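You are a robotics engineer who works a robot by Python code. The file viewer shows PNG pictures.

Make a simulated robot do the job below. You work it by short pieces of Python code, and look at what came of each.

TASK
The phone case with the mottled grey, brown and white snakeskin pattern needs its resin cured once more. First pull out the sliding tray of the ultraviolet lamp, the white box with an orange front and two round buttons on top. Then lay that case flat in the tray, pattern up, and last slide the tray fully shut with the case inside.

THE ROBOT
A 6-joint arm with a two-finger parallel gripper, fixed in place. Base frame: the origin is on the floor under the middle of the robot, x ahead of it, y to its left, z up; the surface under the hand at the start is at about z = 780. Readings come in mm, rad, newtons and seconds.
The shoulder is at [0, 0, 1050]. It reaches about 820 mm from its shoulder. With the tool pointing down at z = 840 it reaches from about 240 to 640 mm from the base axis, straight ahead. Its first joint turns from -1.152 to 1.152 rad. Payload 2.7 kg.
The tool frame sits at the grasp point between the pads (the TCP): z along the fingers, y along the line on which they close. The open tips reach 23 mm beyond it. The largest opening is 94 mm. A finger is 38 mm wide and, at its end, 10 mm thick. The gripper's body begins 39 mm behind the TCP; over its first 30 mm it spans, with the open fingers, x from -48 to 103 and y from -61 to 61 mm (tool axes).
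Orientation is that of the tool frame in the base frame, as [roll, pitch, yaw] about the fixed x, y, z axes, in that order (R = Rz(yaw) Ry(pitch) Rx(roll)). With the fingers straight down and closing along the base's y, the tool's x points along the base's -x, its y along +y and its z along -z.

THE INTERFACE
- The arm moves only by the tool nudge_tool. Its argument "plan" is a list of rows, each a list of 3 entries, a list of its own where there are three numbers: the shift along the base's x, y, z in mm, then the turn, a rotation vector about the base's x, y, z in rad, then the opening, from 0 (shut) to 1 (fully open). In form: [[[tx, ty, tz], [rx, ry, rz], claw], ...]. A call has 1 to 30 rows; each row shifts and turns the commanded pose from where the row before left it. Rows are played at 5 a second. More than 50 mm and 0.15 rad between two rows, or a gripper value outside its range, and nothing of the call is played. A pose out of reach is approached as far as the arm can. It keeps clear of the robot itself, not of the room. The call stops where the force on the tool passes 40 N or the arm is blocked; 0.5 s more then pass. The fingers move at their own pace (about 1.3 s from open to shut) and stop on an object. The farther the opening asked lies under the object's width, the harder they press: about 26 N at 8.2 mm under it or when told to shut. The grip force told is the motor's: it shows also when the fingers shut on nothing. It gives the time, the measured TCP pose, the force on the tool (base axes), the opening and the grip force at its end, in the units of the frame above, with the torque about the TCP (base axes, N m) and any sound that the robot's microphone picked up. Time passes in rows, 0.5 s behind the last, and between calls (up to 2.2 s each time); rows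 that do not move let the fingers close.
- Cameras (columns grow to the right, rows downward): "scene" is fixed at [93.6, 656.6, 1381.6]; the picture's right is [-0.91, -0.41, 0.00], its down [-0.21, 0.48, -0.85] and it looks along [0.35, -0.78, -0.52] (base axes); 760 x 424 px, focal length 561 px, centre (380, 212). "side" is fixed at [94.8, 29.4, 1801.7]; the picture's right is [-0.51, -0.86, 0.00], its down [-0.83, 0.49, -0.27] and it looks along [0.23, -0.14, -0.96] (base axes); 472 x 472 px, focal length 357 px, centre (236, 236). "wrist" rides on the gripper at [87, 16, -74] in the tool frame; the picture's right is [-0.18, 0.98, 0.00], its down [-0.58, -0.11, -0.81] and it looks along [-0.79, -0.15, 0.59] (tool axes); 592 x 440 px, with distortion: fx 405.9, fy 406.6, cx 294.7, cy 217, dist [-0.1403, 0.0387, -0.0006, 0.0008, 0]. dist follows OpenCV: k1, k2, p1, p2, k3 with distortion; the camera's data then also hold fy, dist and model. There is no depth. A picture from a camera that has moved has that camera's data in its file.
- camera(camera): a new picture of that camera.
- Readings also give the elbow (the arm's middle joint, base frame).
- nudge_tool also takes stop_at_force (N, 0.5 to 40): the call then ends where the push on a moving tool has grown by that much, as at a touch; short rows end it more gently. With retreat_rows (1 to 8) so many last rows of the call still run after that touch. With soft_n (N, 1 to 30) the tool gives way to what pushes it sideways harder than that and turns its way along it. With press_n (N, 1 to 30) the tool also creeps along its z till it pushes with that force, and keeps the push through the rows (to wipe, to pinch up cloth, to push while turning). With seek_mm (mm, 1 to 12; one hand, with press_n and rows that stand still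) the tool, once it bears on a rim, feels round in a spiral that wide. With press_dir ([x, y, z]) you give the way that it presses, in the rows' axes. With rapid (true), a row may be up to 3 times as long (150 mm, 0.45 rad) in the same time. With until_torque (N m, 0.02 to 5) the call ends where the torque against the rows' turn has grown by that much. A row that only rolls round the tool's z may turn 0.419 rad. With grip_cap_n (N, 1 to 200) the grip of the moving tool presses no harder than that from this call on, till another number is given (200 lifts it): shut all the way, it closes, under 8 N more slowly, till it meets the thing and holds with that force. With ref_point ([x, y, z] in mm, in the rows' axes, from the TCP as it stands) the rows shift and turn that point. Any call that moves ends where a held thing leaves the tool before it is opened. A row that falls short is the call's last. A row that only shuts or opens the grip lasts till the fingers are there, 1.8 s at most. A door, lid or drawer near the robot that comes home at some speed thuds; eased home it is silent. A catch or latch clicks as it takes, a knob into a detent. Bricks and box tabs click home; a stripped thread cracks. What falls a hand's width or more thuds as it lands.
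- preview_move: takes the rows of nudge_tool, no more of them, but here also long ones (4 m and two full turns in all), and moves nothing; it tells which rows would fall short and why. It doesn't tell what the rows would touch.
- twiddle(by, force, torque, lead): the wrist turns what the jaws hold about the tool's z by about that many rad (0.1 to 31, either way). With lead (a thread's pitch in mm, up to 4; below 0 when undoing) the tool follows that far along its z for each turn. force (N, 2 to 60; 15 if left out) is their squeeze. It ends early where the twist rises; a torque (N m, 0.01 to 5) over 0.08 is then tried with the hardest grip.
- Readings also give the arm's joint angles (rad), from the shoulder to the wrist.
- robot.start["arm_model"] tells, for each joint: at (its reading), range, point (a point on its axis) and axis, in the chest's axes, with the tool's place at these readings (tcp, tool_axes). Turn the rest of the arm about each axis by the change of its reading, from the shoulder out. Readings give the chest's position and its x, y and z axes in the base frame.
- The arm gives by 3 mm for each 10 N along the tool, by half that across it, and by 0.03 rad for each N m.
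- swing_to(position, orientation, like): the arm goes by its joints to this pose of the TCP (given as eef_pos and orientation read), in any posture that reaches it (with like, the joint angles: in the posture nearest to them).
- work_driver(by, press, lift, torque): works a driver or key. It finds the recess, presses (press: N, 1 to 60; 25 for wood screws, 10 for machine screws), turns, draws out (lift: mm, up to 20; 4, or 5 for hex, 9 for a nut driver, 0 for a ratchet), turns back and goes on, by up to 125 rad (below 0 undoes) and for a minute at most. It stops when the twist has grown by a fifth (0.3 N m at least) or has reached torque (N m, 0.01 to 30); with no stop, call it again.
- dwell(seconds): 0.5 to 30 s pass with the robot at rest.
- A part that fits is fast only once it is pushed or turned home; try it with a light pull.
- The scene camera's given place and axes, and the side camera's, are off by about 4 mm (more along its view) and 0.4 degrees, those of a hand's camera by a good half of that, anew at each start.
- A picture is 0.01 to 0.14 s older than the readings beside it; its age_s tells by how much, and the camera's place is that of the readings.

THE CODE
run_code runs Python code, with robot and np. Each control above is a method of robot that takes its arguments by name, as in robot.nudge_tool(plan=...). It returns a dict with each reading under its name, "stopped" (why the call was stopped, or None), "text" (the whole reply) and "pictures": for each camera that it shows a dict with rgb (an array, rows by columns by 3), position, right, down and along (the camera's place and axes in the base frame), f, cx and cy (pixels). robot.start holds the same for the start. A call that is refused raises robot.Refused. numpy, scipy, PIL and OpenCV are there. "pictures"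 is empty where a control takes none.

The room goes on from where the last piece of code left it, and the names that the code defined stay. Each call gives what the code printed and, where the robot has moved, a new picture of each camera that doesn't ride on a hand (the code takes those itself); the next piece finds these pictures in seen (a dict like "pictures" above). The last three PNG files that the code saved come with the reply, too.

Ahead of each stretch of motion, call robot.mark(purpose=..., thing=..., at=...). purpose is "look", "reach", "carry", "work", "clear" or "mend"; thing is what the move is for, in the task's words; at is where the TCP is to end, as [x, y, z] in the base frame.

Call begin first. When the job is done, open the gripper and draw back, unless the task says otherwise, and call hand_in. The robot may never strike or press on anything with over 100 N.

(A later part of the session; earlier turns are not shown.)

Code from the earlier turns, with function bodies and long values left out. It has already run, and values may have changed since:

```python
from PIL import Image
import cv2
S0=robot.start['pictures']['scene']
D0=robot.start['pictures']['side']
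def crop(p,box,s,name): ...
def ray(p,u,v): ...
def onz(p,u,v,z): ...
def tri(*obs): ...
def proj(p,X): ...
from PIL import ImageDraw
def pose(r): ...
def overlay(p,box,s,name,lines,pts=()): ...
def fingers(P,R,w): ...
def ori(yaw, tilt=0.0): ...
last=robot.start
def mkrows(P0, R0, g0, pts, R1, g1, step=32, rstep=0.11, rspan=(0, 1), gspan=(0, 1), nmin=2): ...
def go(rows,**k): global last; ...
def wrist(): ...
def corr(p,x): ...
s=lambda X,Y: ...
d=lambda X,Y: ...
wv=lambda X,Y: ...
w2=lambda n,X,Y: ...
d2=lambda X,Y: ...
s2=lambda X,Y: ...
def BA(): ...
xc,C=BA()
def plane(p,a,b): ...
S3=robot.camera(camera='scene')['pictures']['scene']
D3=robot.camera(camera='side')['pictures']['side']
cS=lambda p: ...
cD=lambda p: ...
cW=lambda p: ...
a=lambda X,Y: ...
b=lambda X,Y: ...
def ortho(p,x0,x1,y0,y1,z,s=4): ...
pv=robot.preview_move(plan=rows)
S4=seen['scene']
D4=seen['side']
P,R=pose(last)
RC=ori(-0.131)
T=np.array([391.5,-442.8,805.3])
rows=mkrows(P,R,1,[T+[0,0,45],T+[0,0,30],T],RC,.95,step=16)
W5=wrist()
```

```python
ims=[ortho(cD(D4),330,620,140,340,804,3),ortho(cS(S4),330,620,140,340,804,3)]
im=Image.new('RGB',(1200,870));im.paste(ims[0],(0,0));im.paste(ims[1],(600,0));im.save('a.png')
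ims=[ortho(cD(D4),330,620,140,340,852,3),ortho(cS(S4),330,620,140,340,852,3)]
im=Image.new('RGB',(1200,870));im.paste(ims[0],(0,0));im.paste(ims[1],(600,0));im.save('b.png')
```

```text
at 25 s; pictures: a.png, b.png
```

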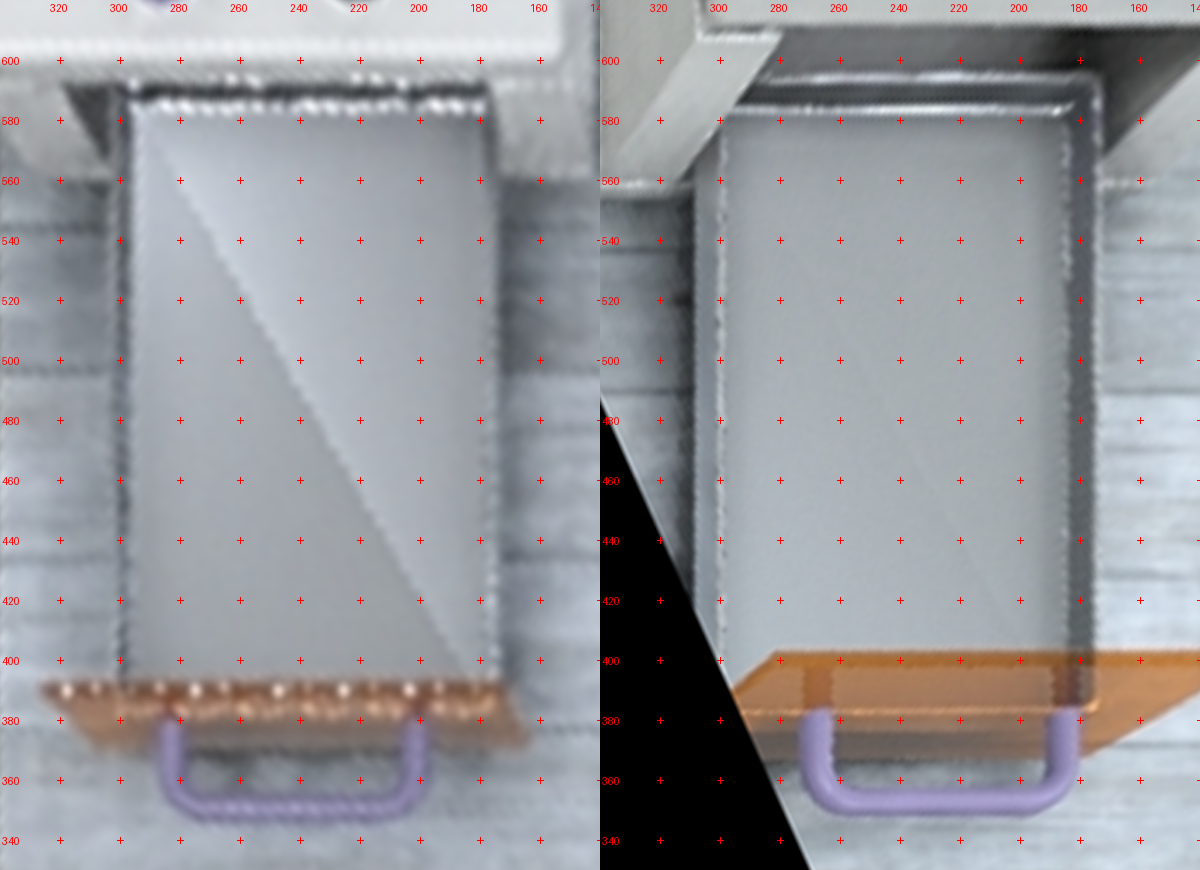

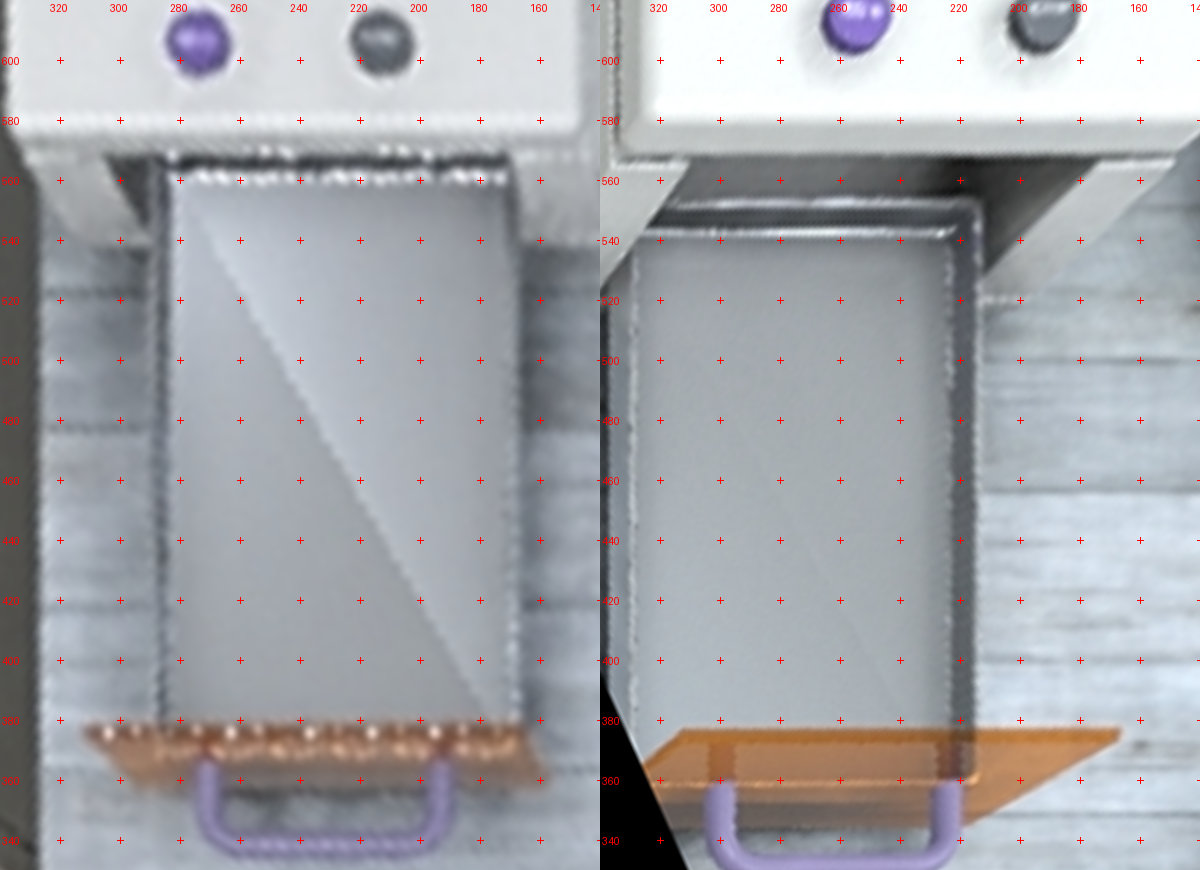

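```python
P,R=pose(last);Pc=P.copy()
RT=ori(0.0)
T=np.array([476,238.3,840])
rows=mkrows(P,R,0,[P+[0,0,130],P+[5,10,200],[476,220,1010],T+[0,0,130],T],RT,0,step=40,rspan=(.1,.8))
print(len(rows));print((P+np.cumsum([r[0] for r in rows],0)).round())
pv=robot.preview_move(plan=rows);print(pv['text'])
if 'every row is in reach' in pv['text']:
    robot.mark(purpose='carry',thing="snakeskin phone case",at=[476,238.3,819])
    go(rows)
    W7=wrist();crop(W7,(0,0,592,440),2,'a.png')
    S7=robot.camera(camera='scene')['pictures']['scene'];crop(S7,(120,240,370,424),5,'b.png')
    ortho(cW(W7),440,620,150,330,804,5).save('c.png')
```

```text
24
[[ 393. -444.  818.]
 [ 393. -442.  843.]
 [ 395. -430.  880.]
 [ 399. -405.  909.]
 [ 403. -373.  929.]
 [ 407. -337.  944.]
 [ 412. -300.  954.]
 [ 417. -262.  962.]
 [ 422. -225.  968.]
 [ 426. -186.  973.]
 [ 431. -148.  976.]
 [ 436. -110.  978.]
 [ 440.  -71.  979.]
 [ 445.  -33.  979.]
 [ 449.    6.  978.]
 [ 454.   44.  975.]
 [ 458.   82.  971.]
 [ 463.  120.  964.]
 [ 467.  157.  954.]
 [ 471.  192.  939.]
 [ 474.  222.  914.]
 [ 476.  236.  879.]
 [ 476.  238.  853.]
 [ 476.  238.  840.]]
every row is in reach
t: 29.8
eef_pos: [476.0, 241.1, 842.0]
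orientation: [-3.141, 0.003, 3.14]
ft_force: [-0.8, 0.5, -0.9]
moment: [0.0, 0.0, -0.03]
width: 75.1
gripper_force: 12.9
joint angles: [-0.559, 0.955, 0.0, 1.372, 0.0, 0.813, 0.56]
elbow: [234.4, 143.5, 1214.4]
joints allow a turn about the tool's z of: [2.443, -3.491]
chest position: [-1.1, 0.1, 1050.0]
chest axes: [[1.0, 0.0, 0.0], [0.0, 1.0, 0.0], [0.0, 0.0, 1.0]]
at 30 s; pictures: scene, side, a.png, b.png, c.png
```

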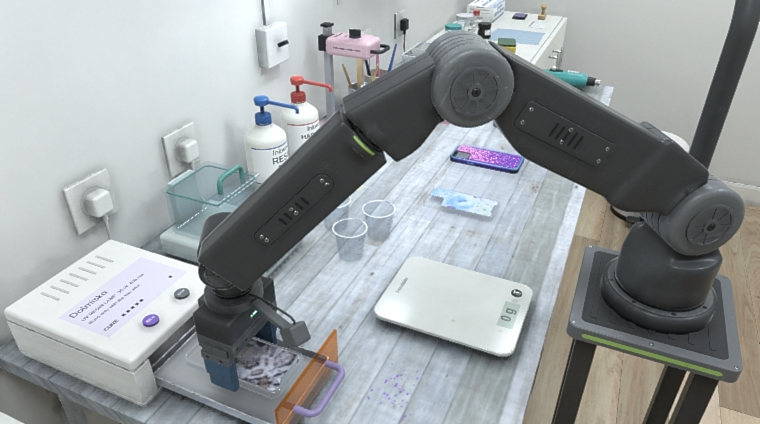

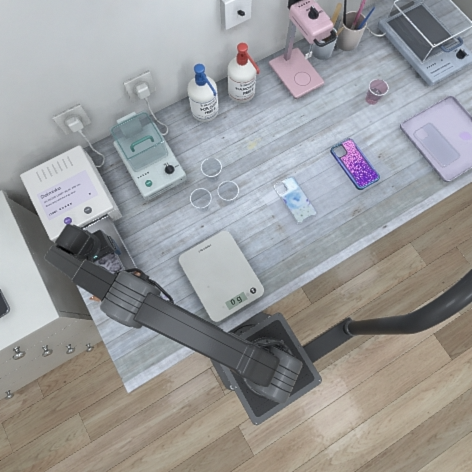

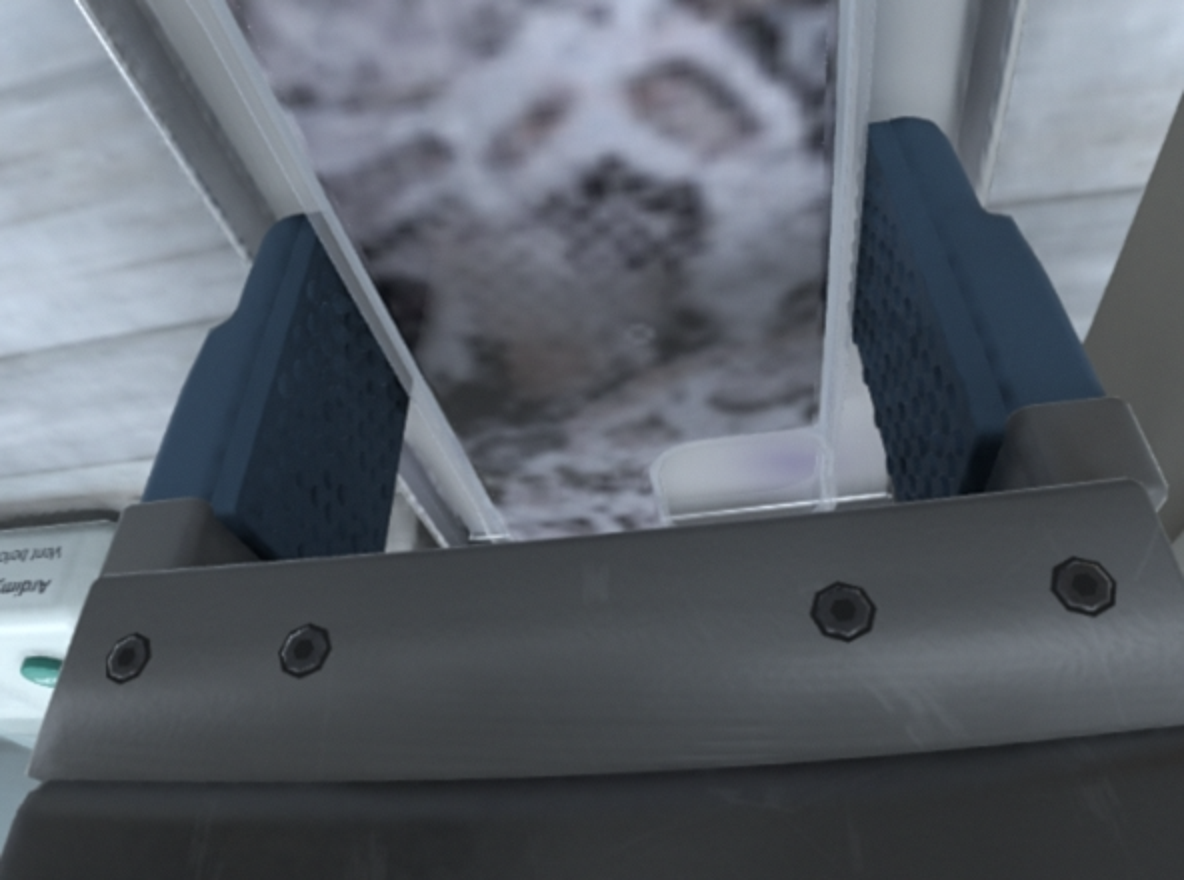

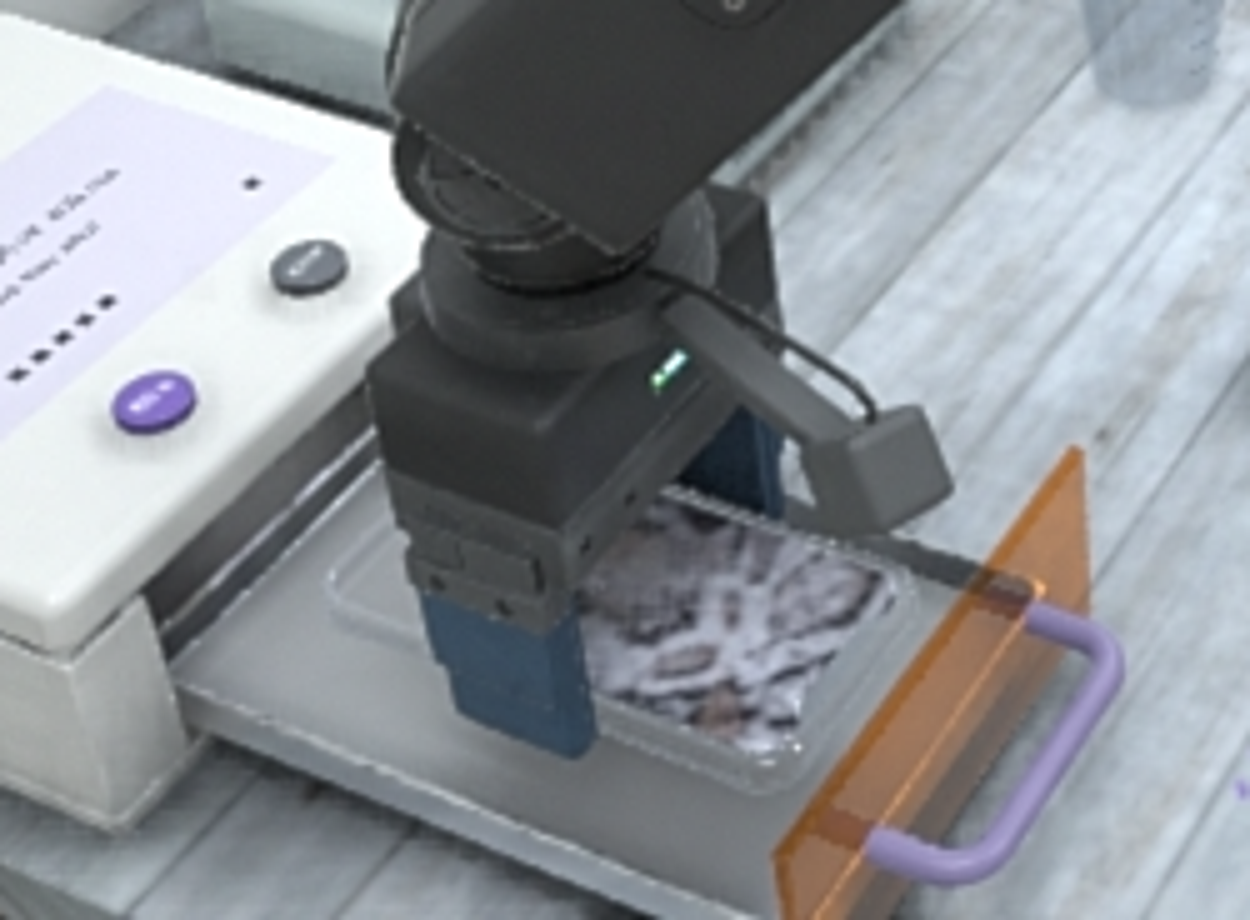

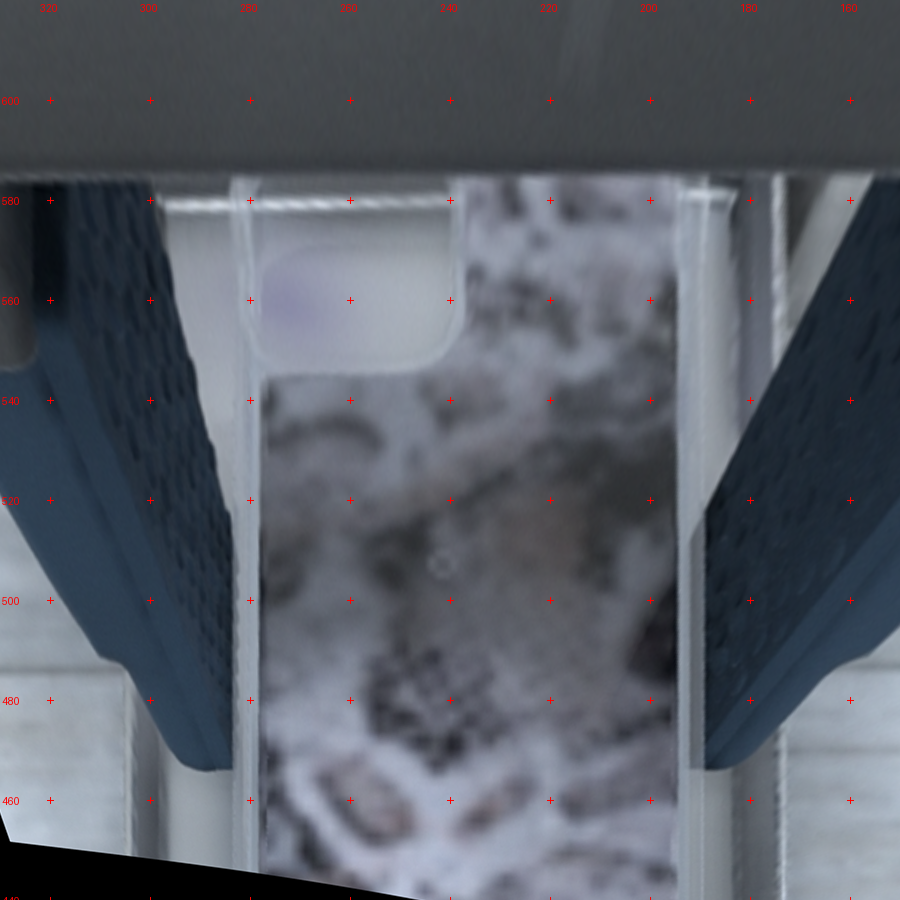

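```python
robot.mark(purpose='carry',thing="snakeskin phone case",at=[478,239,818])
rows=[[[0.7,-0.7,-5],[0,0,0],0.0]]*3+[[[0,0,-3],[0,0,0],0.0]]+[[[0,0,-1.5],[0,0,0],0.0]]*10
go(rows,stop_at_force=2.5)
W8=wrist();crop(W8,(0,0,592,440),2,'a.png')
S8=robot.camera(camera='scene')['pictures']['scene'];crop(S8,(120,240,370,424),5,'b.png')
```

```text
t: 31.6
eef_pos: [478.6, 238.5, 821.9]
orientation: [3.14, 0.005, 3.14]
ft_force: [0.2, 0.4, 0.0]
moment: [0.03, -0.04, -0.01]
width: 75.1
gripper_force: 12.6
joint angles: [-0.553, 1.0, 0.0, 1.356, -0.002, 0.782, 0.557]
elbow: [241.3, 148.2, 1201.1]
joints allow a turn about the tool's z of: [2.443, -3.491]
chest position: [-1.1, 0.1, 1050.0]
chest axes: [[1.0, 0.0, 0.0], [0.0, 1.0, 0.0], [0.0, 0.0, 1.0]]
stopped in row 7: the force on the tool changed by as much as was asked; the commanded pose now lies on the row's line, as far along as the tool got
at 32 s; pictures: scene, side, a.png, b.png
```

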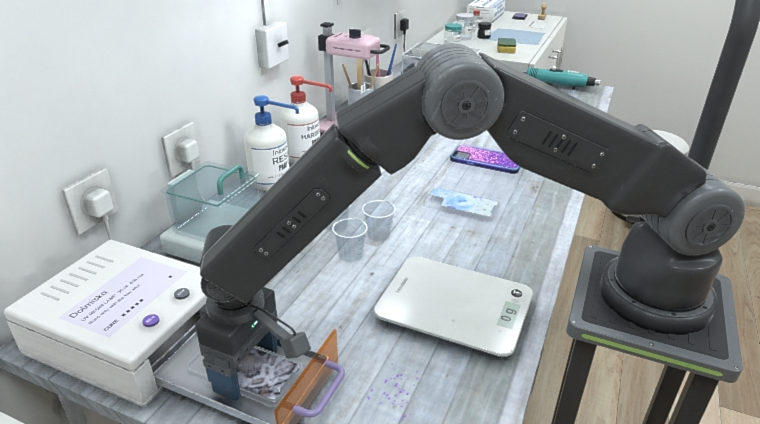

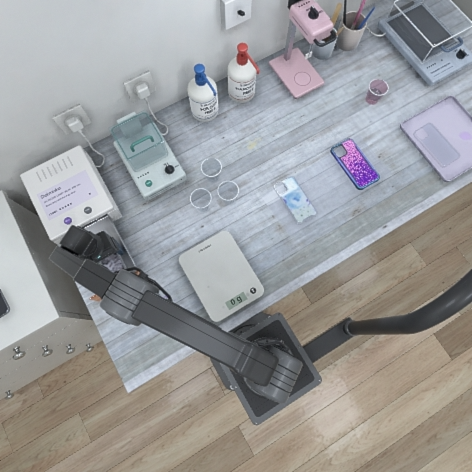

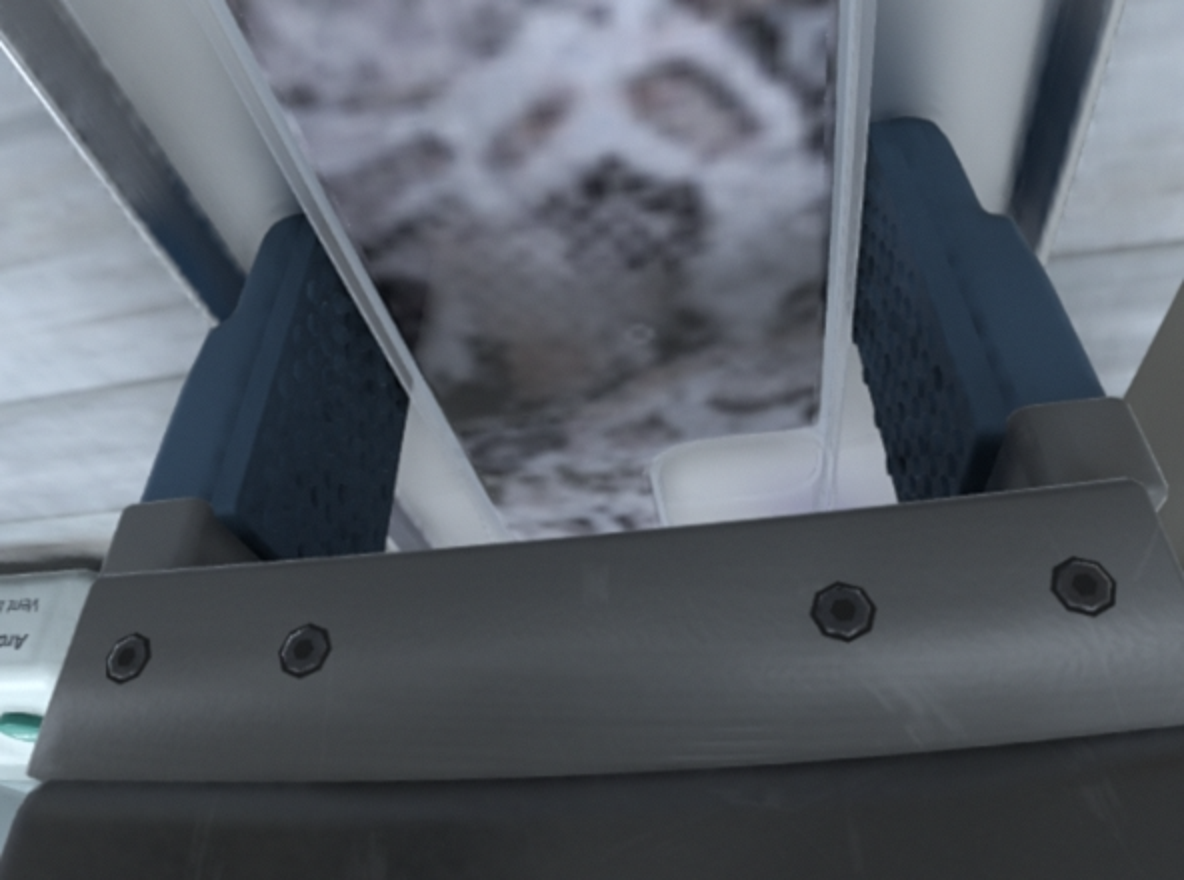

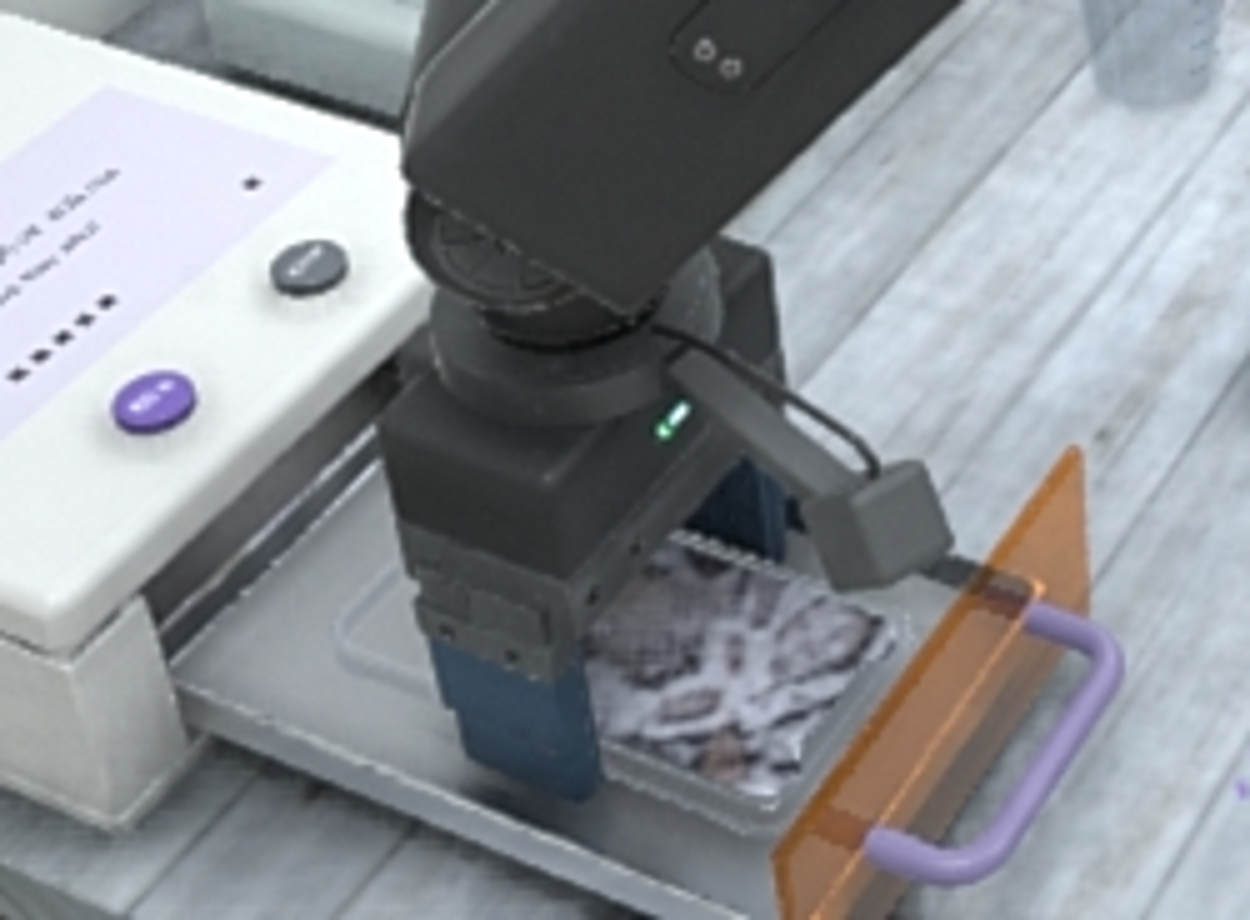

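```python
P,R=pose(last)
T=np.array([308,238.5,832])
rows=mkrows(P,R,.92,[P+[0,0,95],[440,238.5,940],[300,238.5,950],[298,238.5,900],T],RT,.15,step=28,gspan=(.15,.7))
print(len(rows));print((P+np.cumsum([r[0] for r in rows],0)).round(),[round(r[2],2) for r in rows])
pv=robot.preview_move(plan=rows+[[[210,0,0],[0,0,0],.15]]);print(pv['text'])
if 'every row is in reach' in pv['text']:
    robot.mark(purpose='clear',thing="snakeskin phone case",at=P.tolist())
    go([[[0,0,0],[0,0,0],.92]])
    robot.mark(purpose='reach',thing="handle of the lamp's sliding tray",at=T.tolist())
    go(rows)
    W9=wrist();crop(W9,(0,0,592,440),2,'a.png')
    S9=robot.camera(camera='scene')['pictures']['scene'];crop(S9,(120,240,400,424),4,'b.png')
```

```text
13
[[478. 238. 831.]
 [477. 239. 850.]
 [470. 239. 876.]
 [454. 239. 899.]
 [431. 239. 915.]
 [405. 238. 924.]
 [377. 238. 926.]
 [350. 238. 922.]
 [325. 238. 910.]
 [309. 239. 887.]
 [305. 238. 860.]
 [307. 238. 841.]
 [308. 238. 832.]] [0.92, 0.92, 0.88, 0.75, 0.62, 0.49, 0.37, 0.24, 0.15, 0.15, 0.15, 0.15, 0.15]
every row is in reach
t: 32.6
eef_pos: [476.4, 237.3, 821.1]
orientation: [3.14, 0.005, 3.14]
ft_force: [0.1, 0.4, 0.6]
mean force: [-0.15, -0.17, 0.04]
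moment: [0.0, 0.02, -0.01]
width: 86.0
gripper_force: 0.1
joint angles: [-0.553, 0.998, 0.0, 1.36, -0.002, 0.78, 0.557]
elbow: [240.9, 147.0, 1195.2]
joints allow a turn about the tool's z of: [2.443, -3.491]
chest position: [-1.1, 0.1, 1050.0]
chest axes: [[1.0, 0.0, 0.0], [0.0, 1.0, 0.0], [0.0, 0.0, 1.0]]
t: 35.7
eef_pos: [306.6, 236.6, 831.3]
orientation: [-3.137, -0.007, -3.139]
ft_force: [0.1, 0.3, -0.5]
moment: [0.01, -0.02, 0.01]
width: 25.9
gripper_force: 0.1
joint angles: [-0.782, 0.681, 0.0, 2.019, 0.009, 0.449, 0.771]
elbow: [158.1, 158.6, 1278.5]
joints allow a turn about the tool's z of: [2.269, -3.665]
chest position: [-1.1, 0.1, 1050.0]
chest axes: [[1.0, 0.0, 0.0], [0.0, 1.0, 0.0], [0.0, 0.0, 1.0]]
at 36 s; pictures: scene, side, a.png, b.png
```

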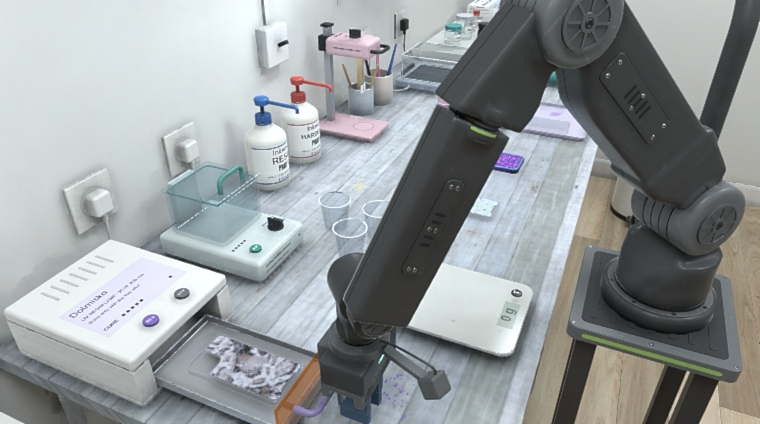

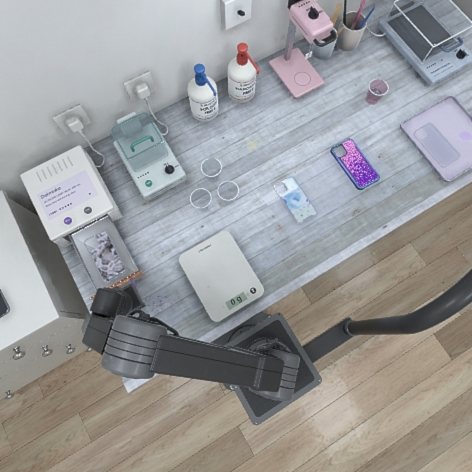

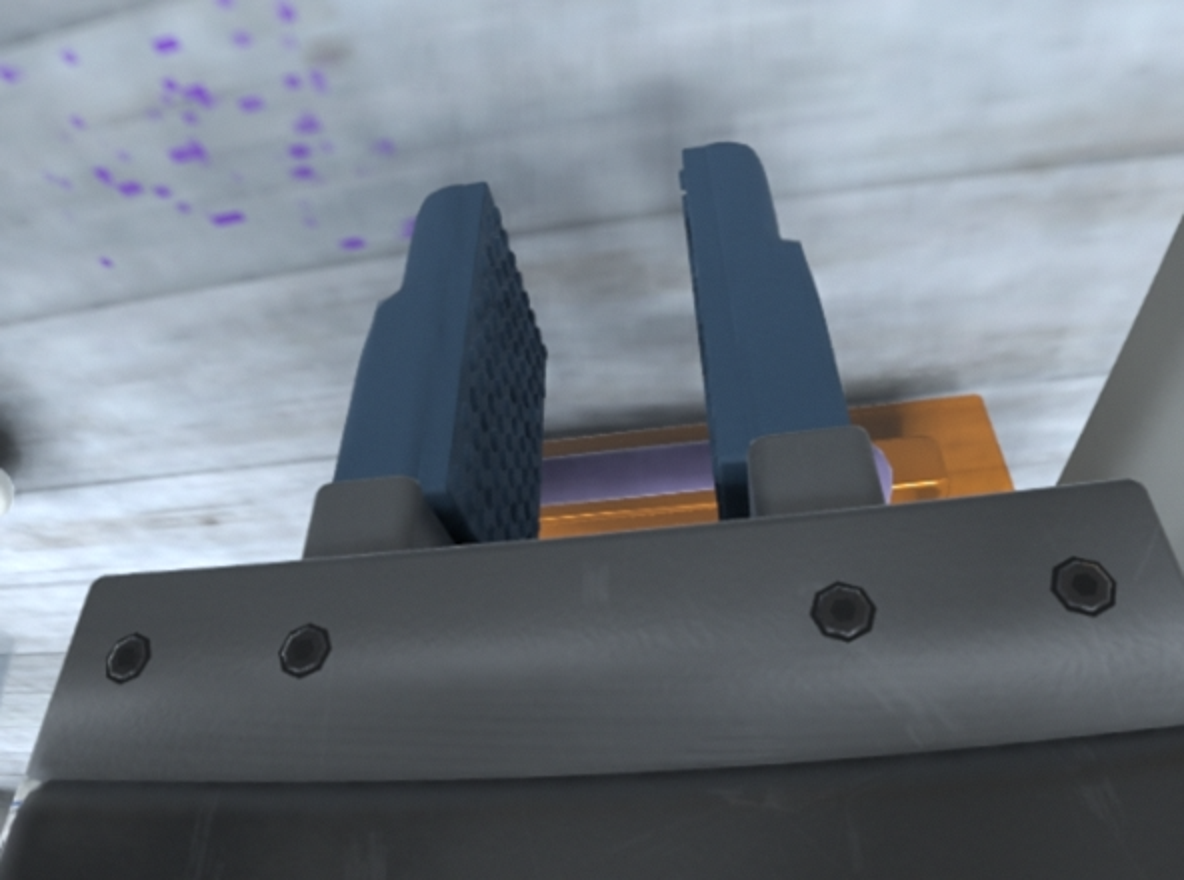

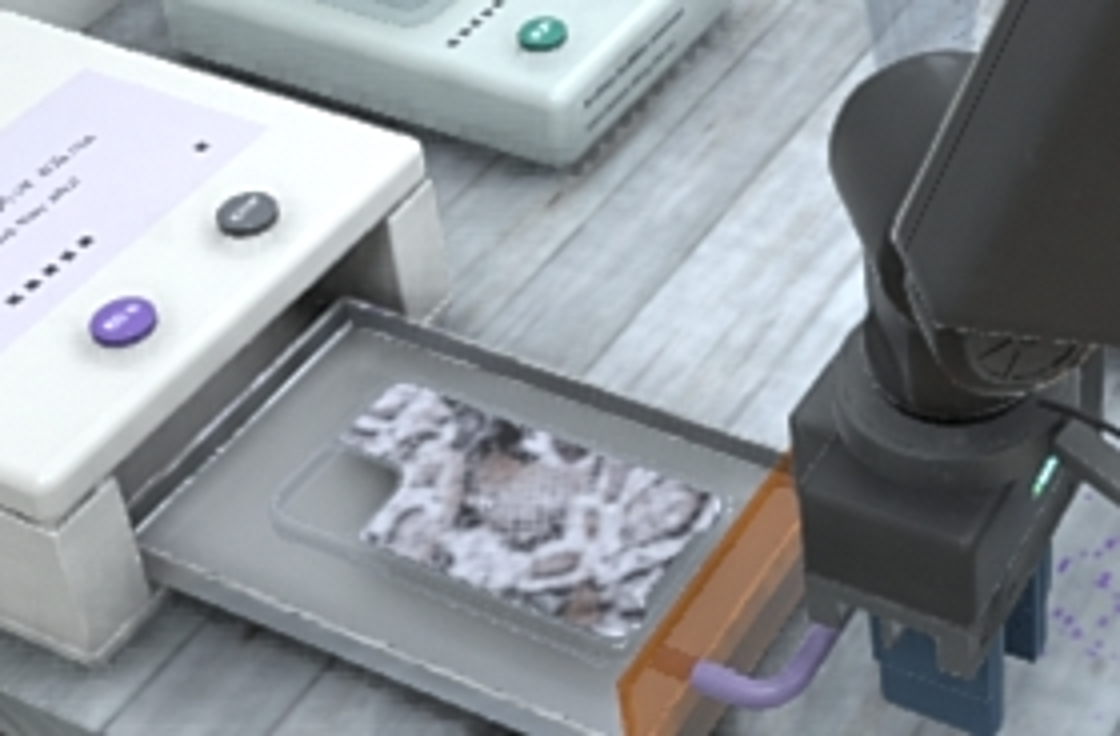

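```python
robot.mark(purpose='work',thing="sliding tray of the ultraviolet lamp",at=[510,239.5,832])
g=0.15
rows=[[[12,0.17,0.08],[0,0,0],g]]*16+[[[3,0,0],[0,0,0],g]]+[[[1.5,0,0],[0,0,0],g]]*11
go(rows,stop_at_force=7)
W10=wrist();crop(W10,(0,0,592,440),2,'a.png')
S10=robot.camera(camera='scene')['pictures']['scene'];crop(S10,(0,220,260,424),5,'b.png')
```

```text
t: 46.5
eef_pos: [512.6, 240.8, 832.6]
orientation: [-3.137, -0.009, -3.139]
ft_force: [-0.7, 0.7, 0.5]
moment: [0.0, 0.03, -0.03]
width: 12.9
gripper_force: 0.1
joint angles: [-0.524, 1.073, 0.0, 1.155, 0.002, 0.922, 0.52]
elbow: [255.2, 145.5, 1180.1]
joints allow a turn about the tool's z of: [2.443, -3.491]
chest position: [-1.1, 0.1, 1050.0]
chest axes: [[1.0, 0.0, 0.0], [0.0, 1.0, 0.0], [0.0, 0.0, 1.0]]
stopped in row 28: the force on the tool changed by as much as was asked; the commanded pose now lies on the row's line, as far along as the tool got
at 47 s; pictures: scene, side, a.png, b.png
```

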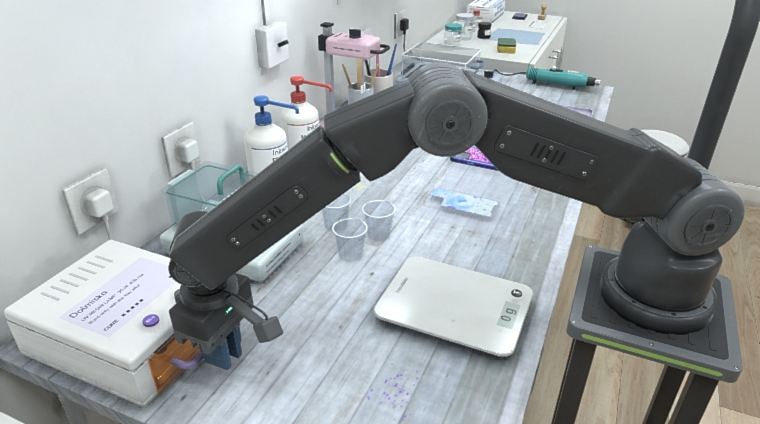

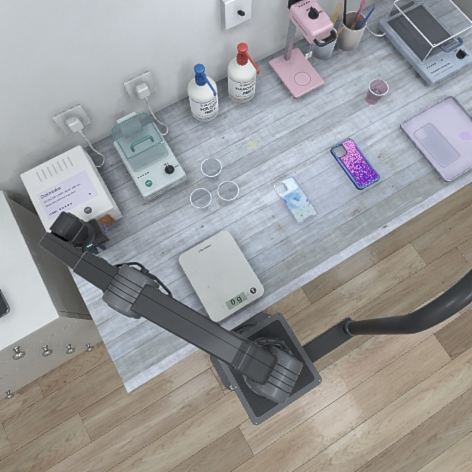

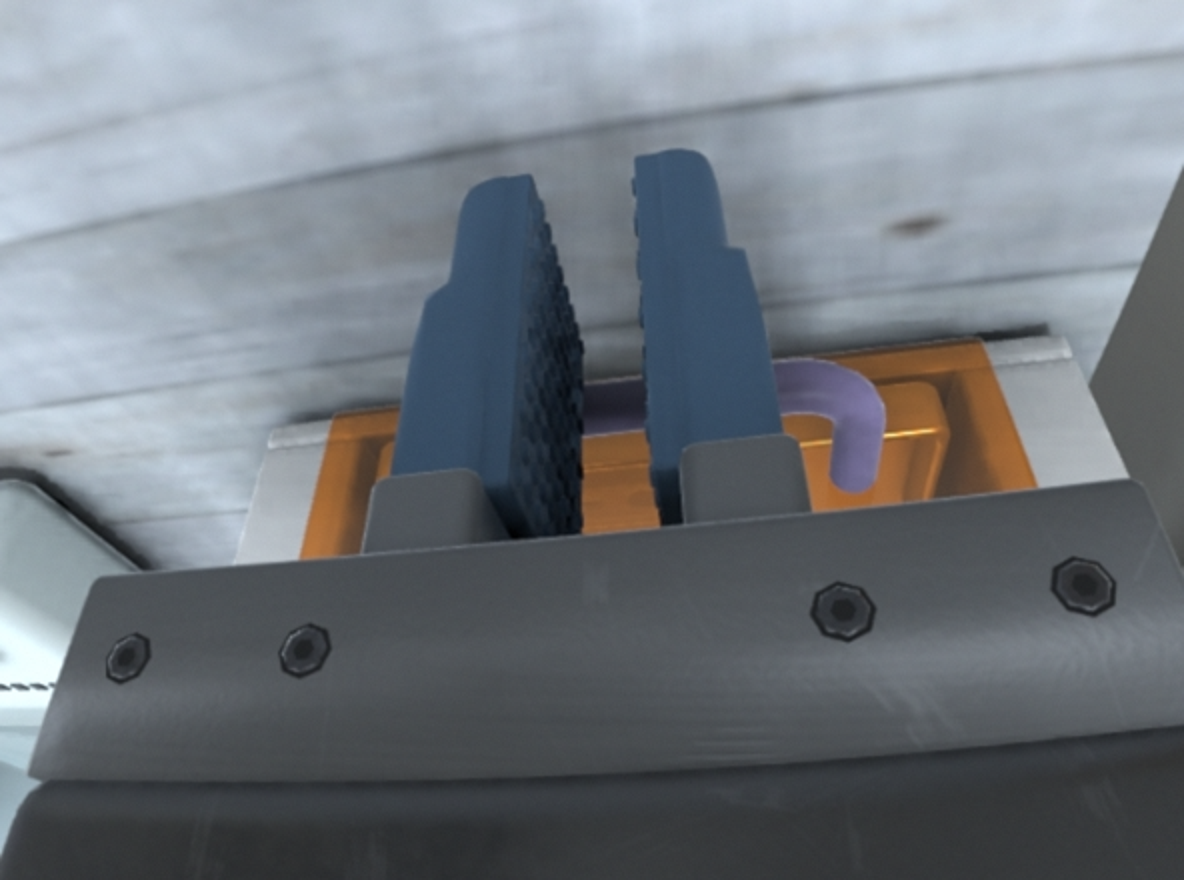

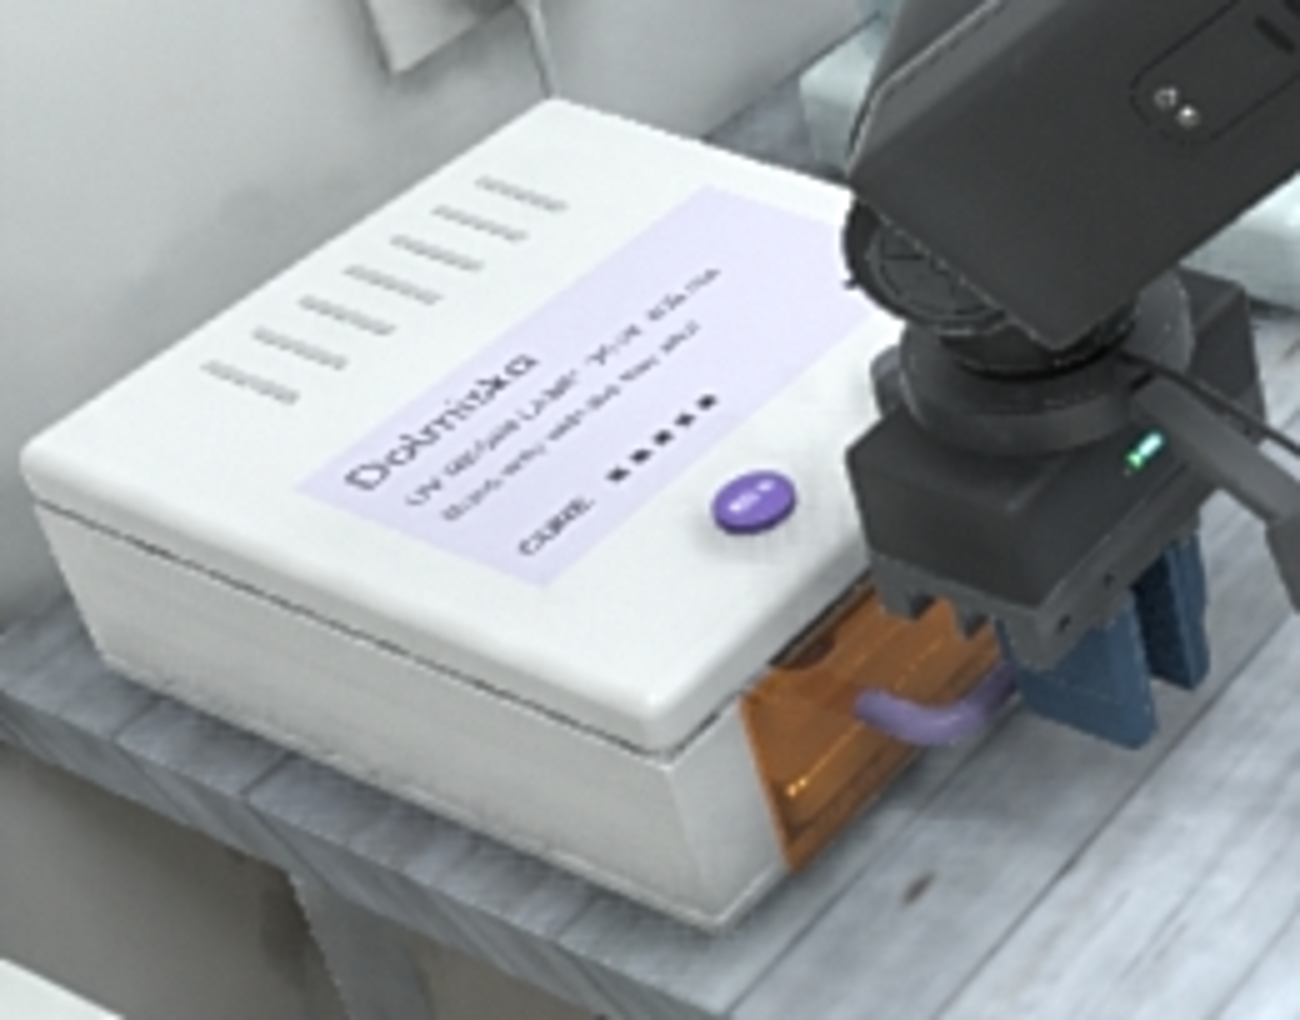

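```python
P,R=pose(last)
T=np.array([420,225,950])
robot.mark(purpose='clear',thing="sliding tray of the ultraviolet lamp",at=T.tolist())
rows=mkrows(P,R,.15,[P+[-60,0,10],T],R,1.0,step=26,gspan=(.1,.6))
go(rows,grip_cap_n=200)
S11=robot.camera(camera='scene')['pictures']['scene'];D11=robot.camera(camera='side')['pictures']['side']
im=Image.new('RGB',(1440,800))
for i,p in enumerate((S0,S11)): im.paste(Image.fromarray(p['rgb']).crop((125,280,245,413)).resize((720,798),Image.BICUBIC),(720*i,0))
im.save('a.png')
Image.fromarray(np.clip(np.abs(D11['rgb'].astype(int)-D0['rgb'])*3,0,255).astype('u1')).resize((944,944)).save('b.png')
crop(wrist(),(0,0,592,440),2,'c.png')
```

```text
t: 48.8
eef_pos: [420.3, 225.1, 950.9]
orientation: [-3.137, -0.009, -3.139]
ft_force: [-0.1, -0.5, 0.0]
moment: [-0.03, 0.03, 0.01]
width: 93.8
gripper_force: 0.0
joint angles: [-0.593, 0.609, 0.0, 1.623, 0.002, 0.92, 0.588]
elbow: [172.2, 114.0, 1295.0]
joints allow a turn about the tool's z of: [2.269, -3.491]
chest position: [-1.1, 0.1, 1050.0]
chest axes: [[1.0, 0.0, 0.0], [0.0, 1.0, 0.0], [0.0, 0.0, 1.0]]
at 49 s; pictures: scene, side, a.png, b.png, c.png
```

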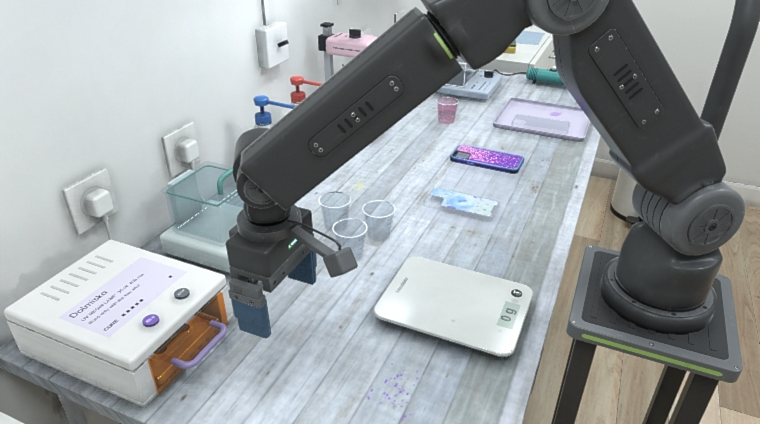

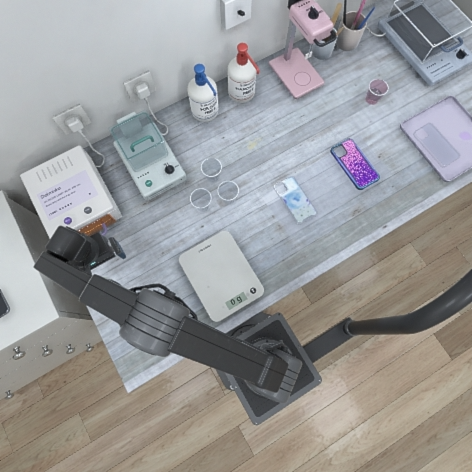

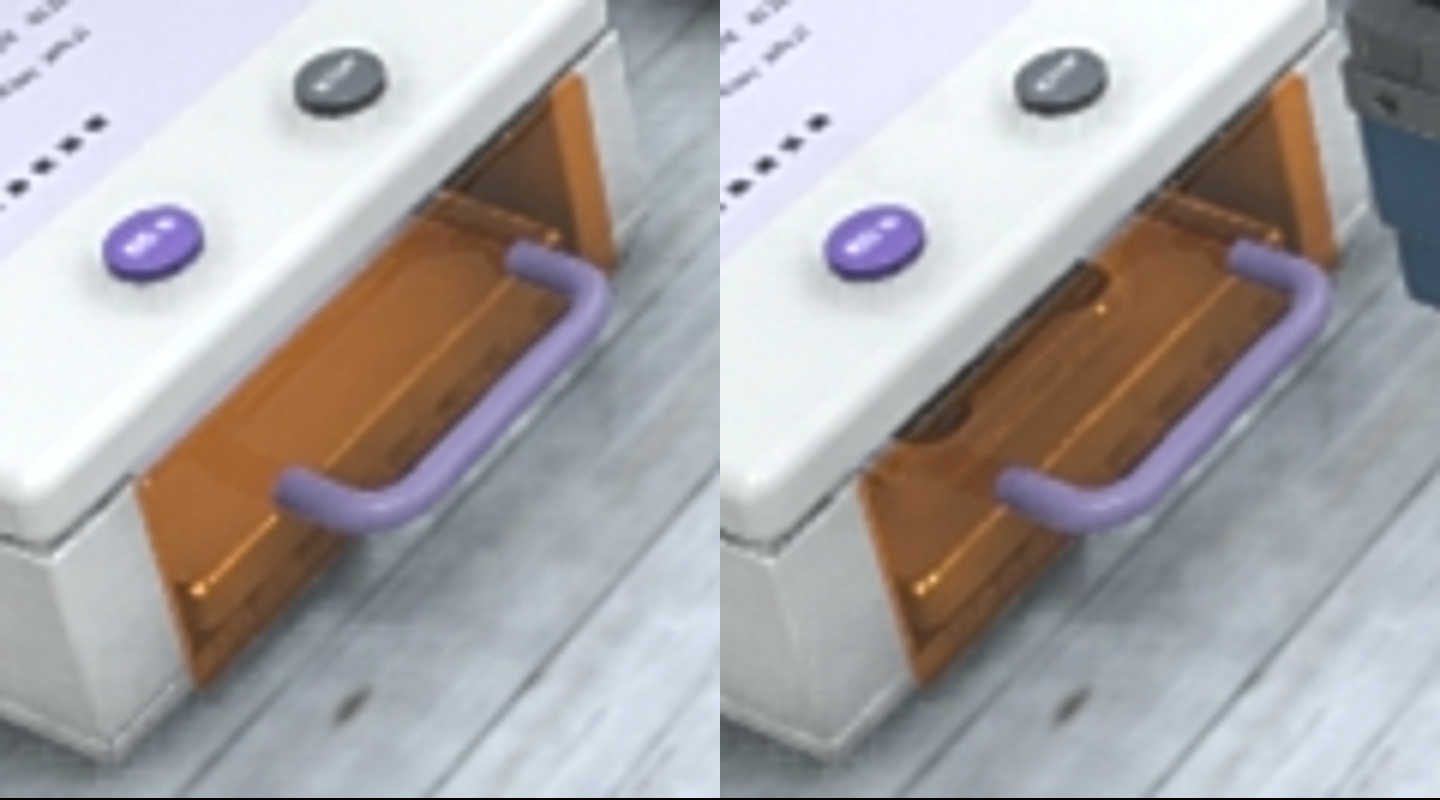

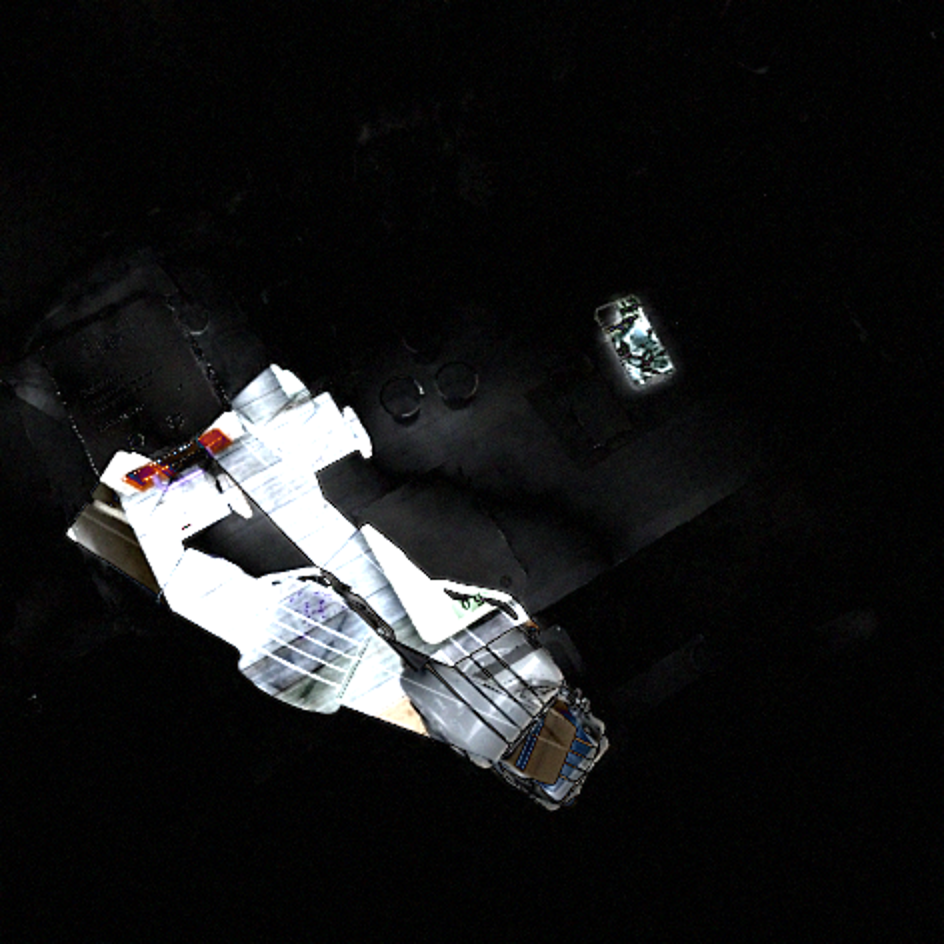

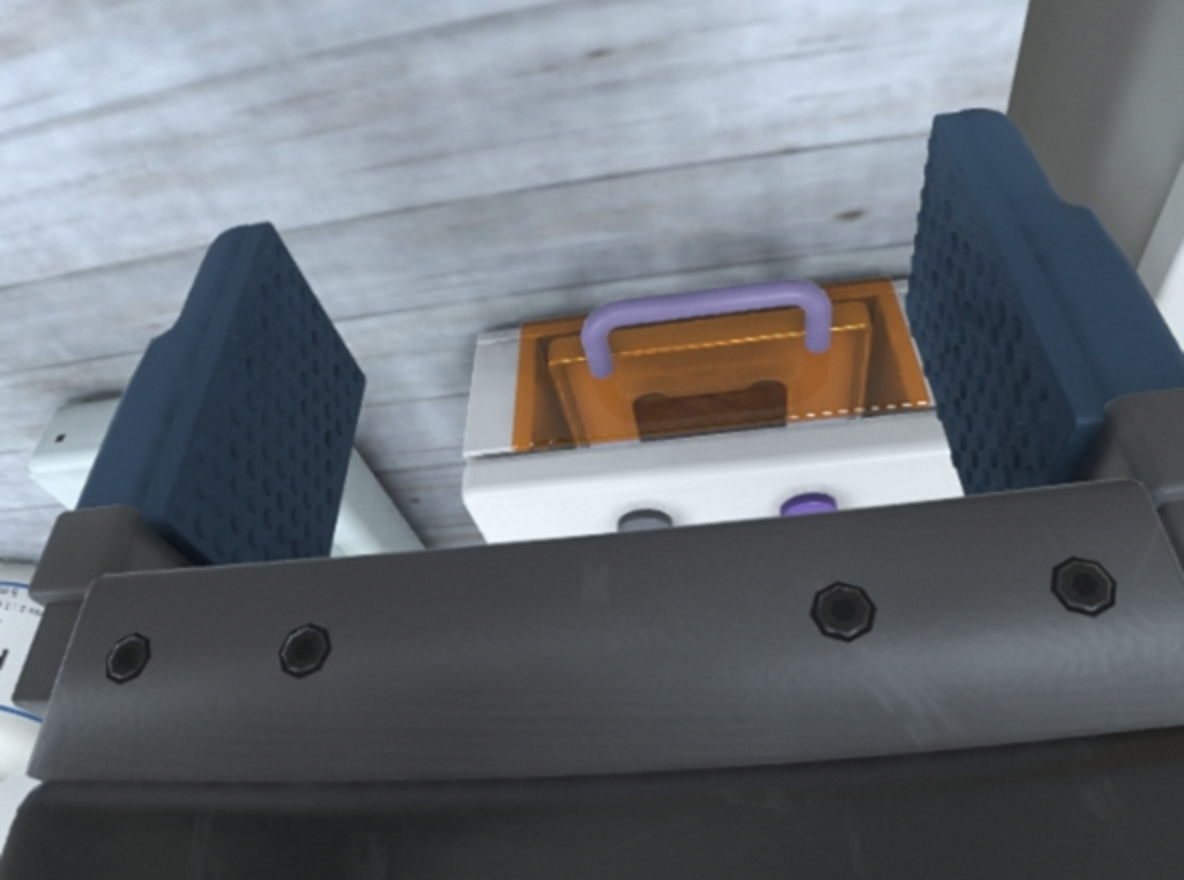

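Request:
hand_in()

```text
Handed in.
```

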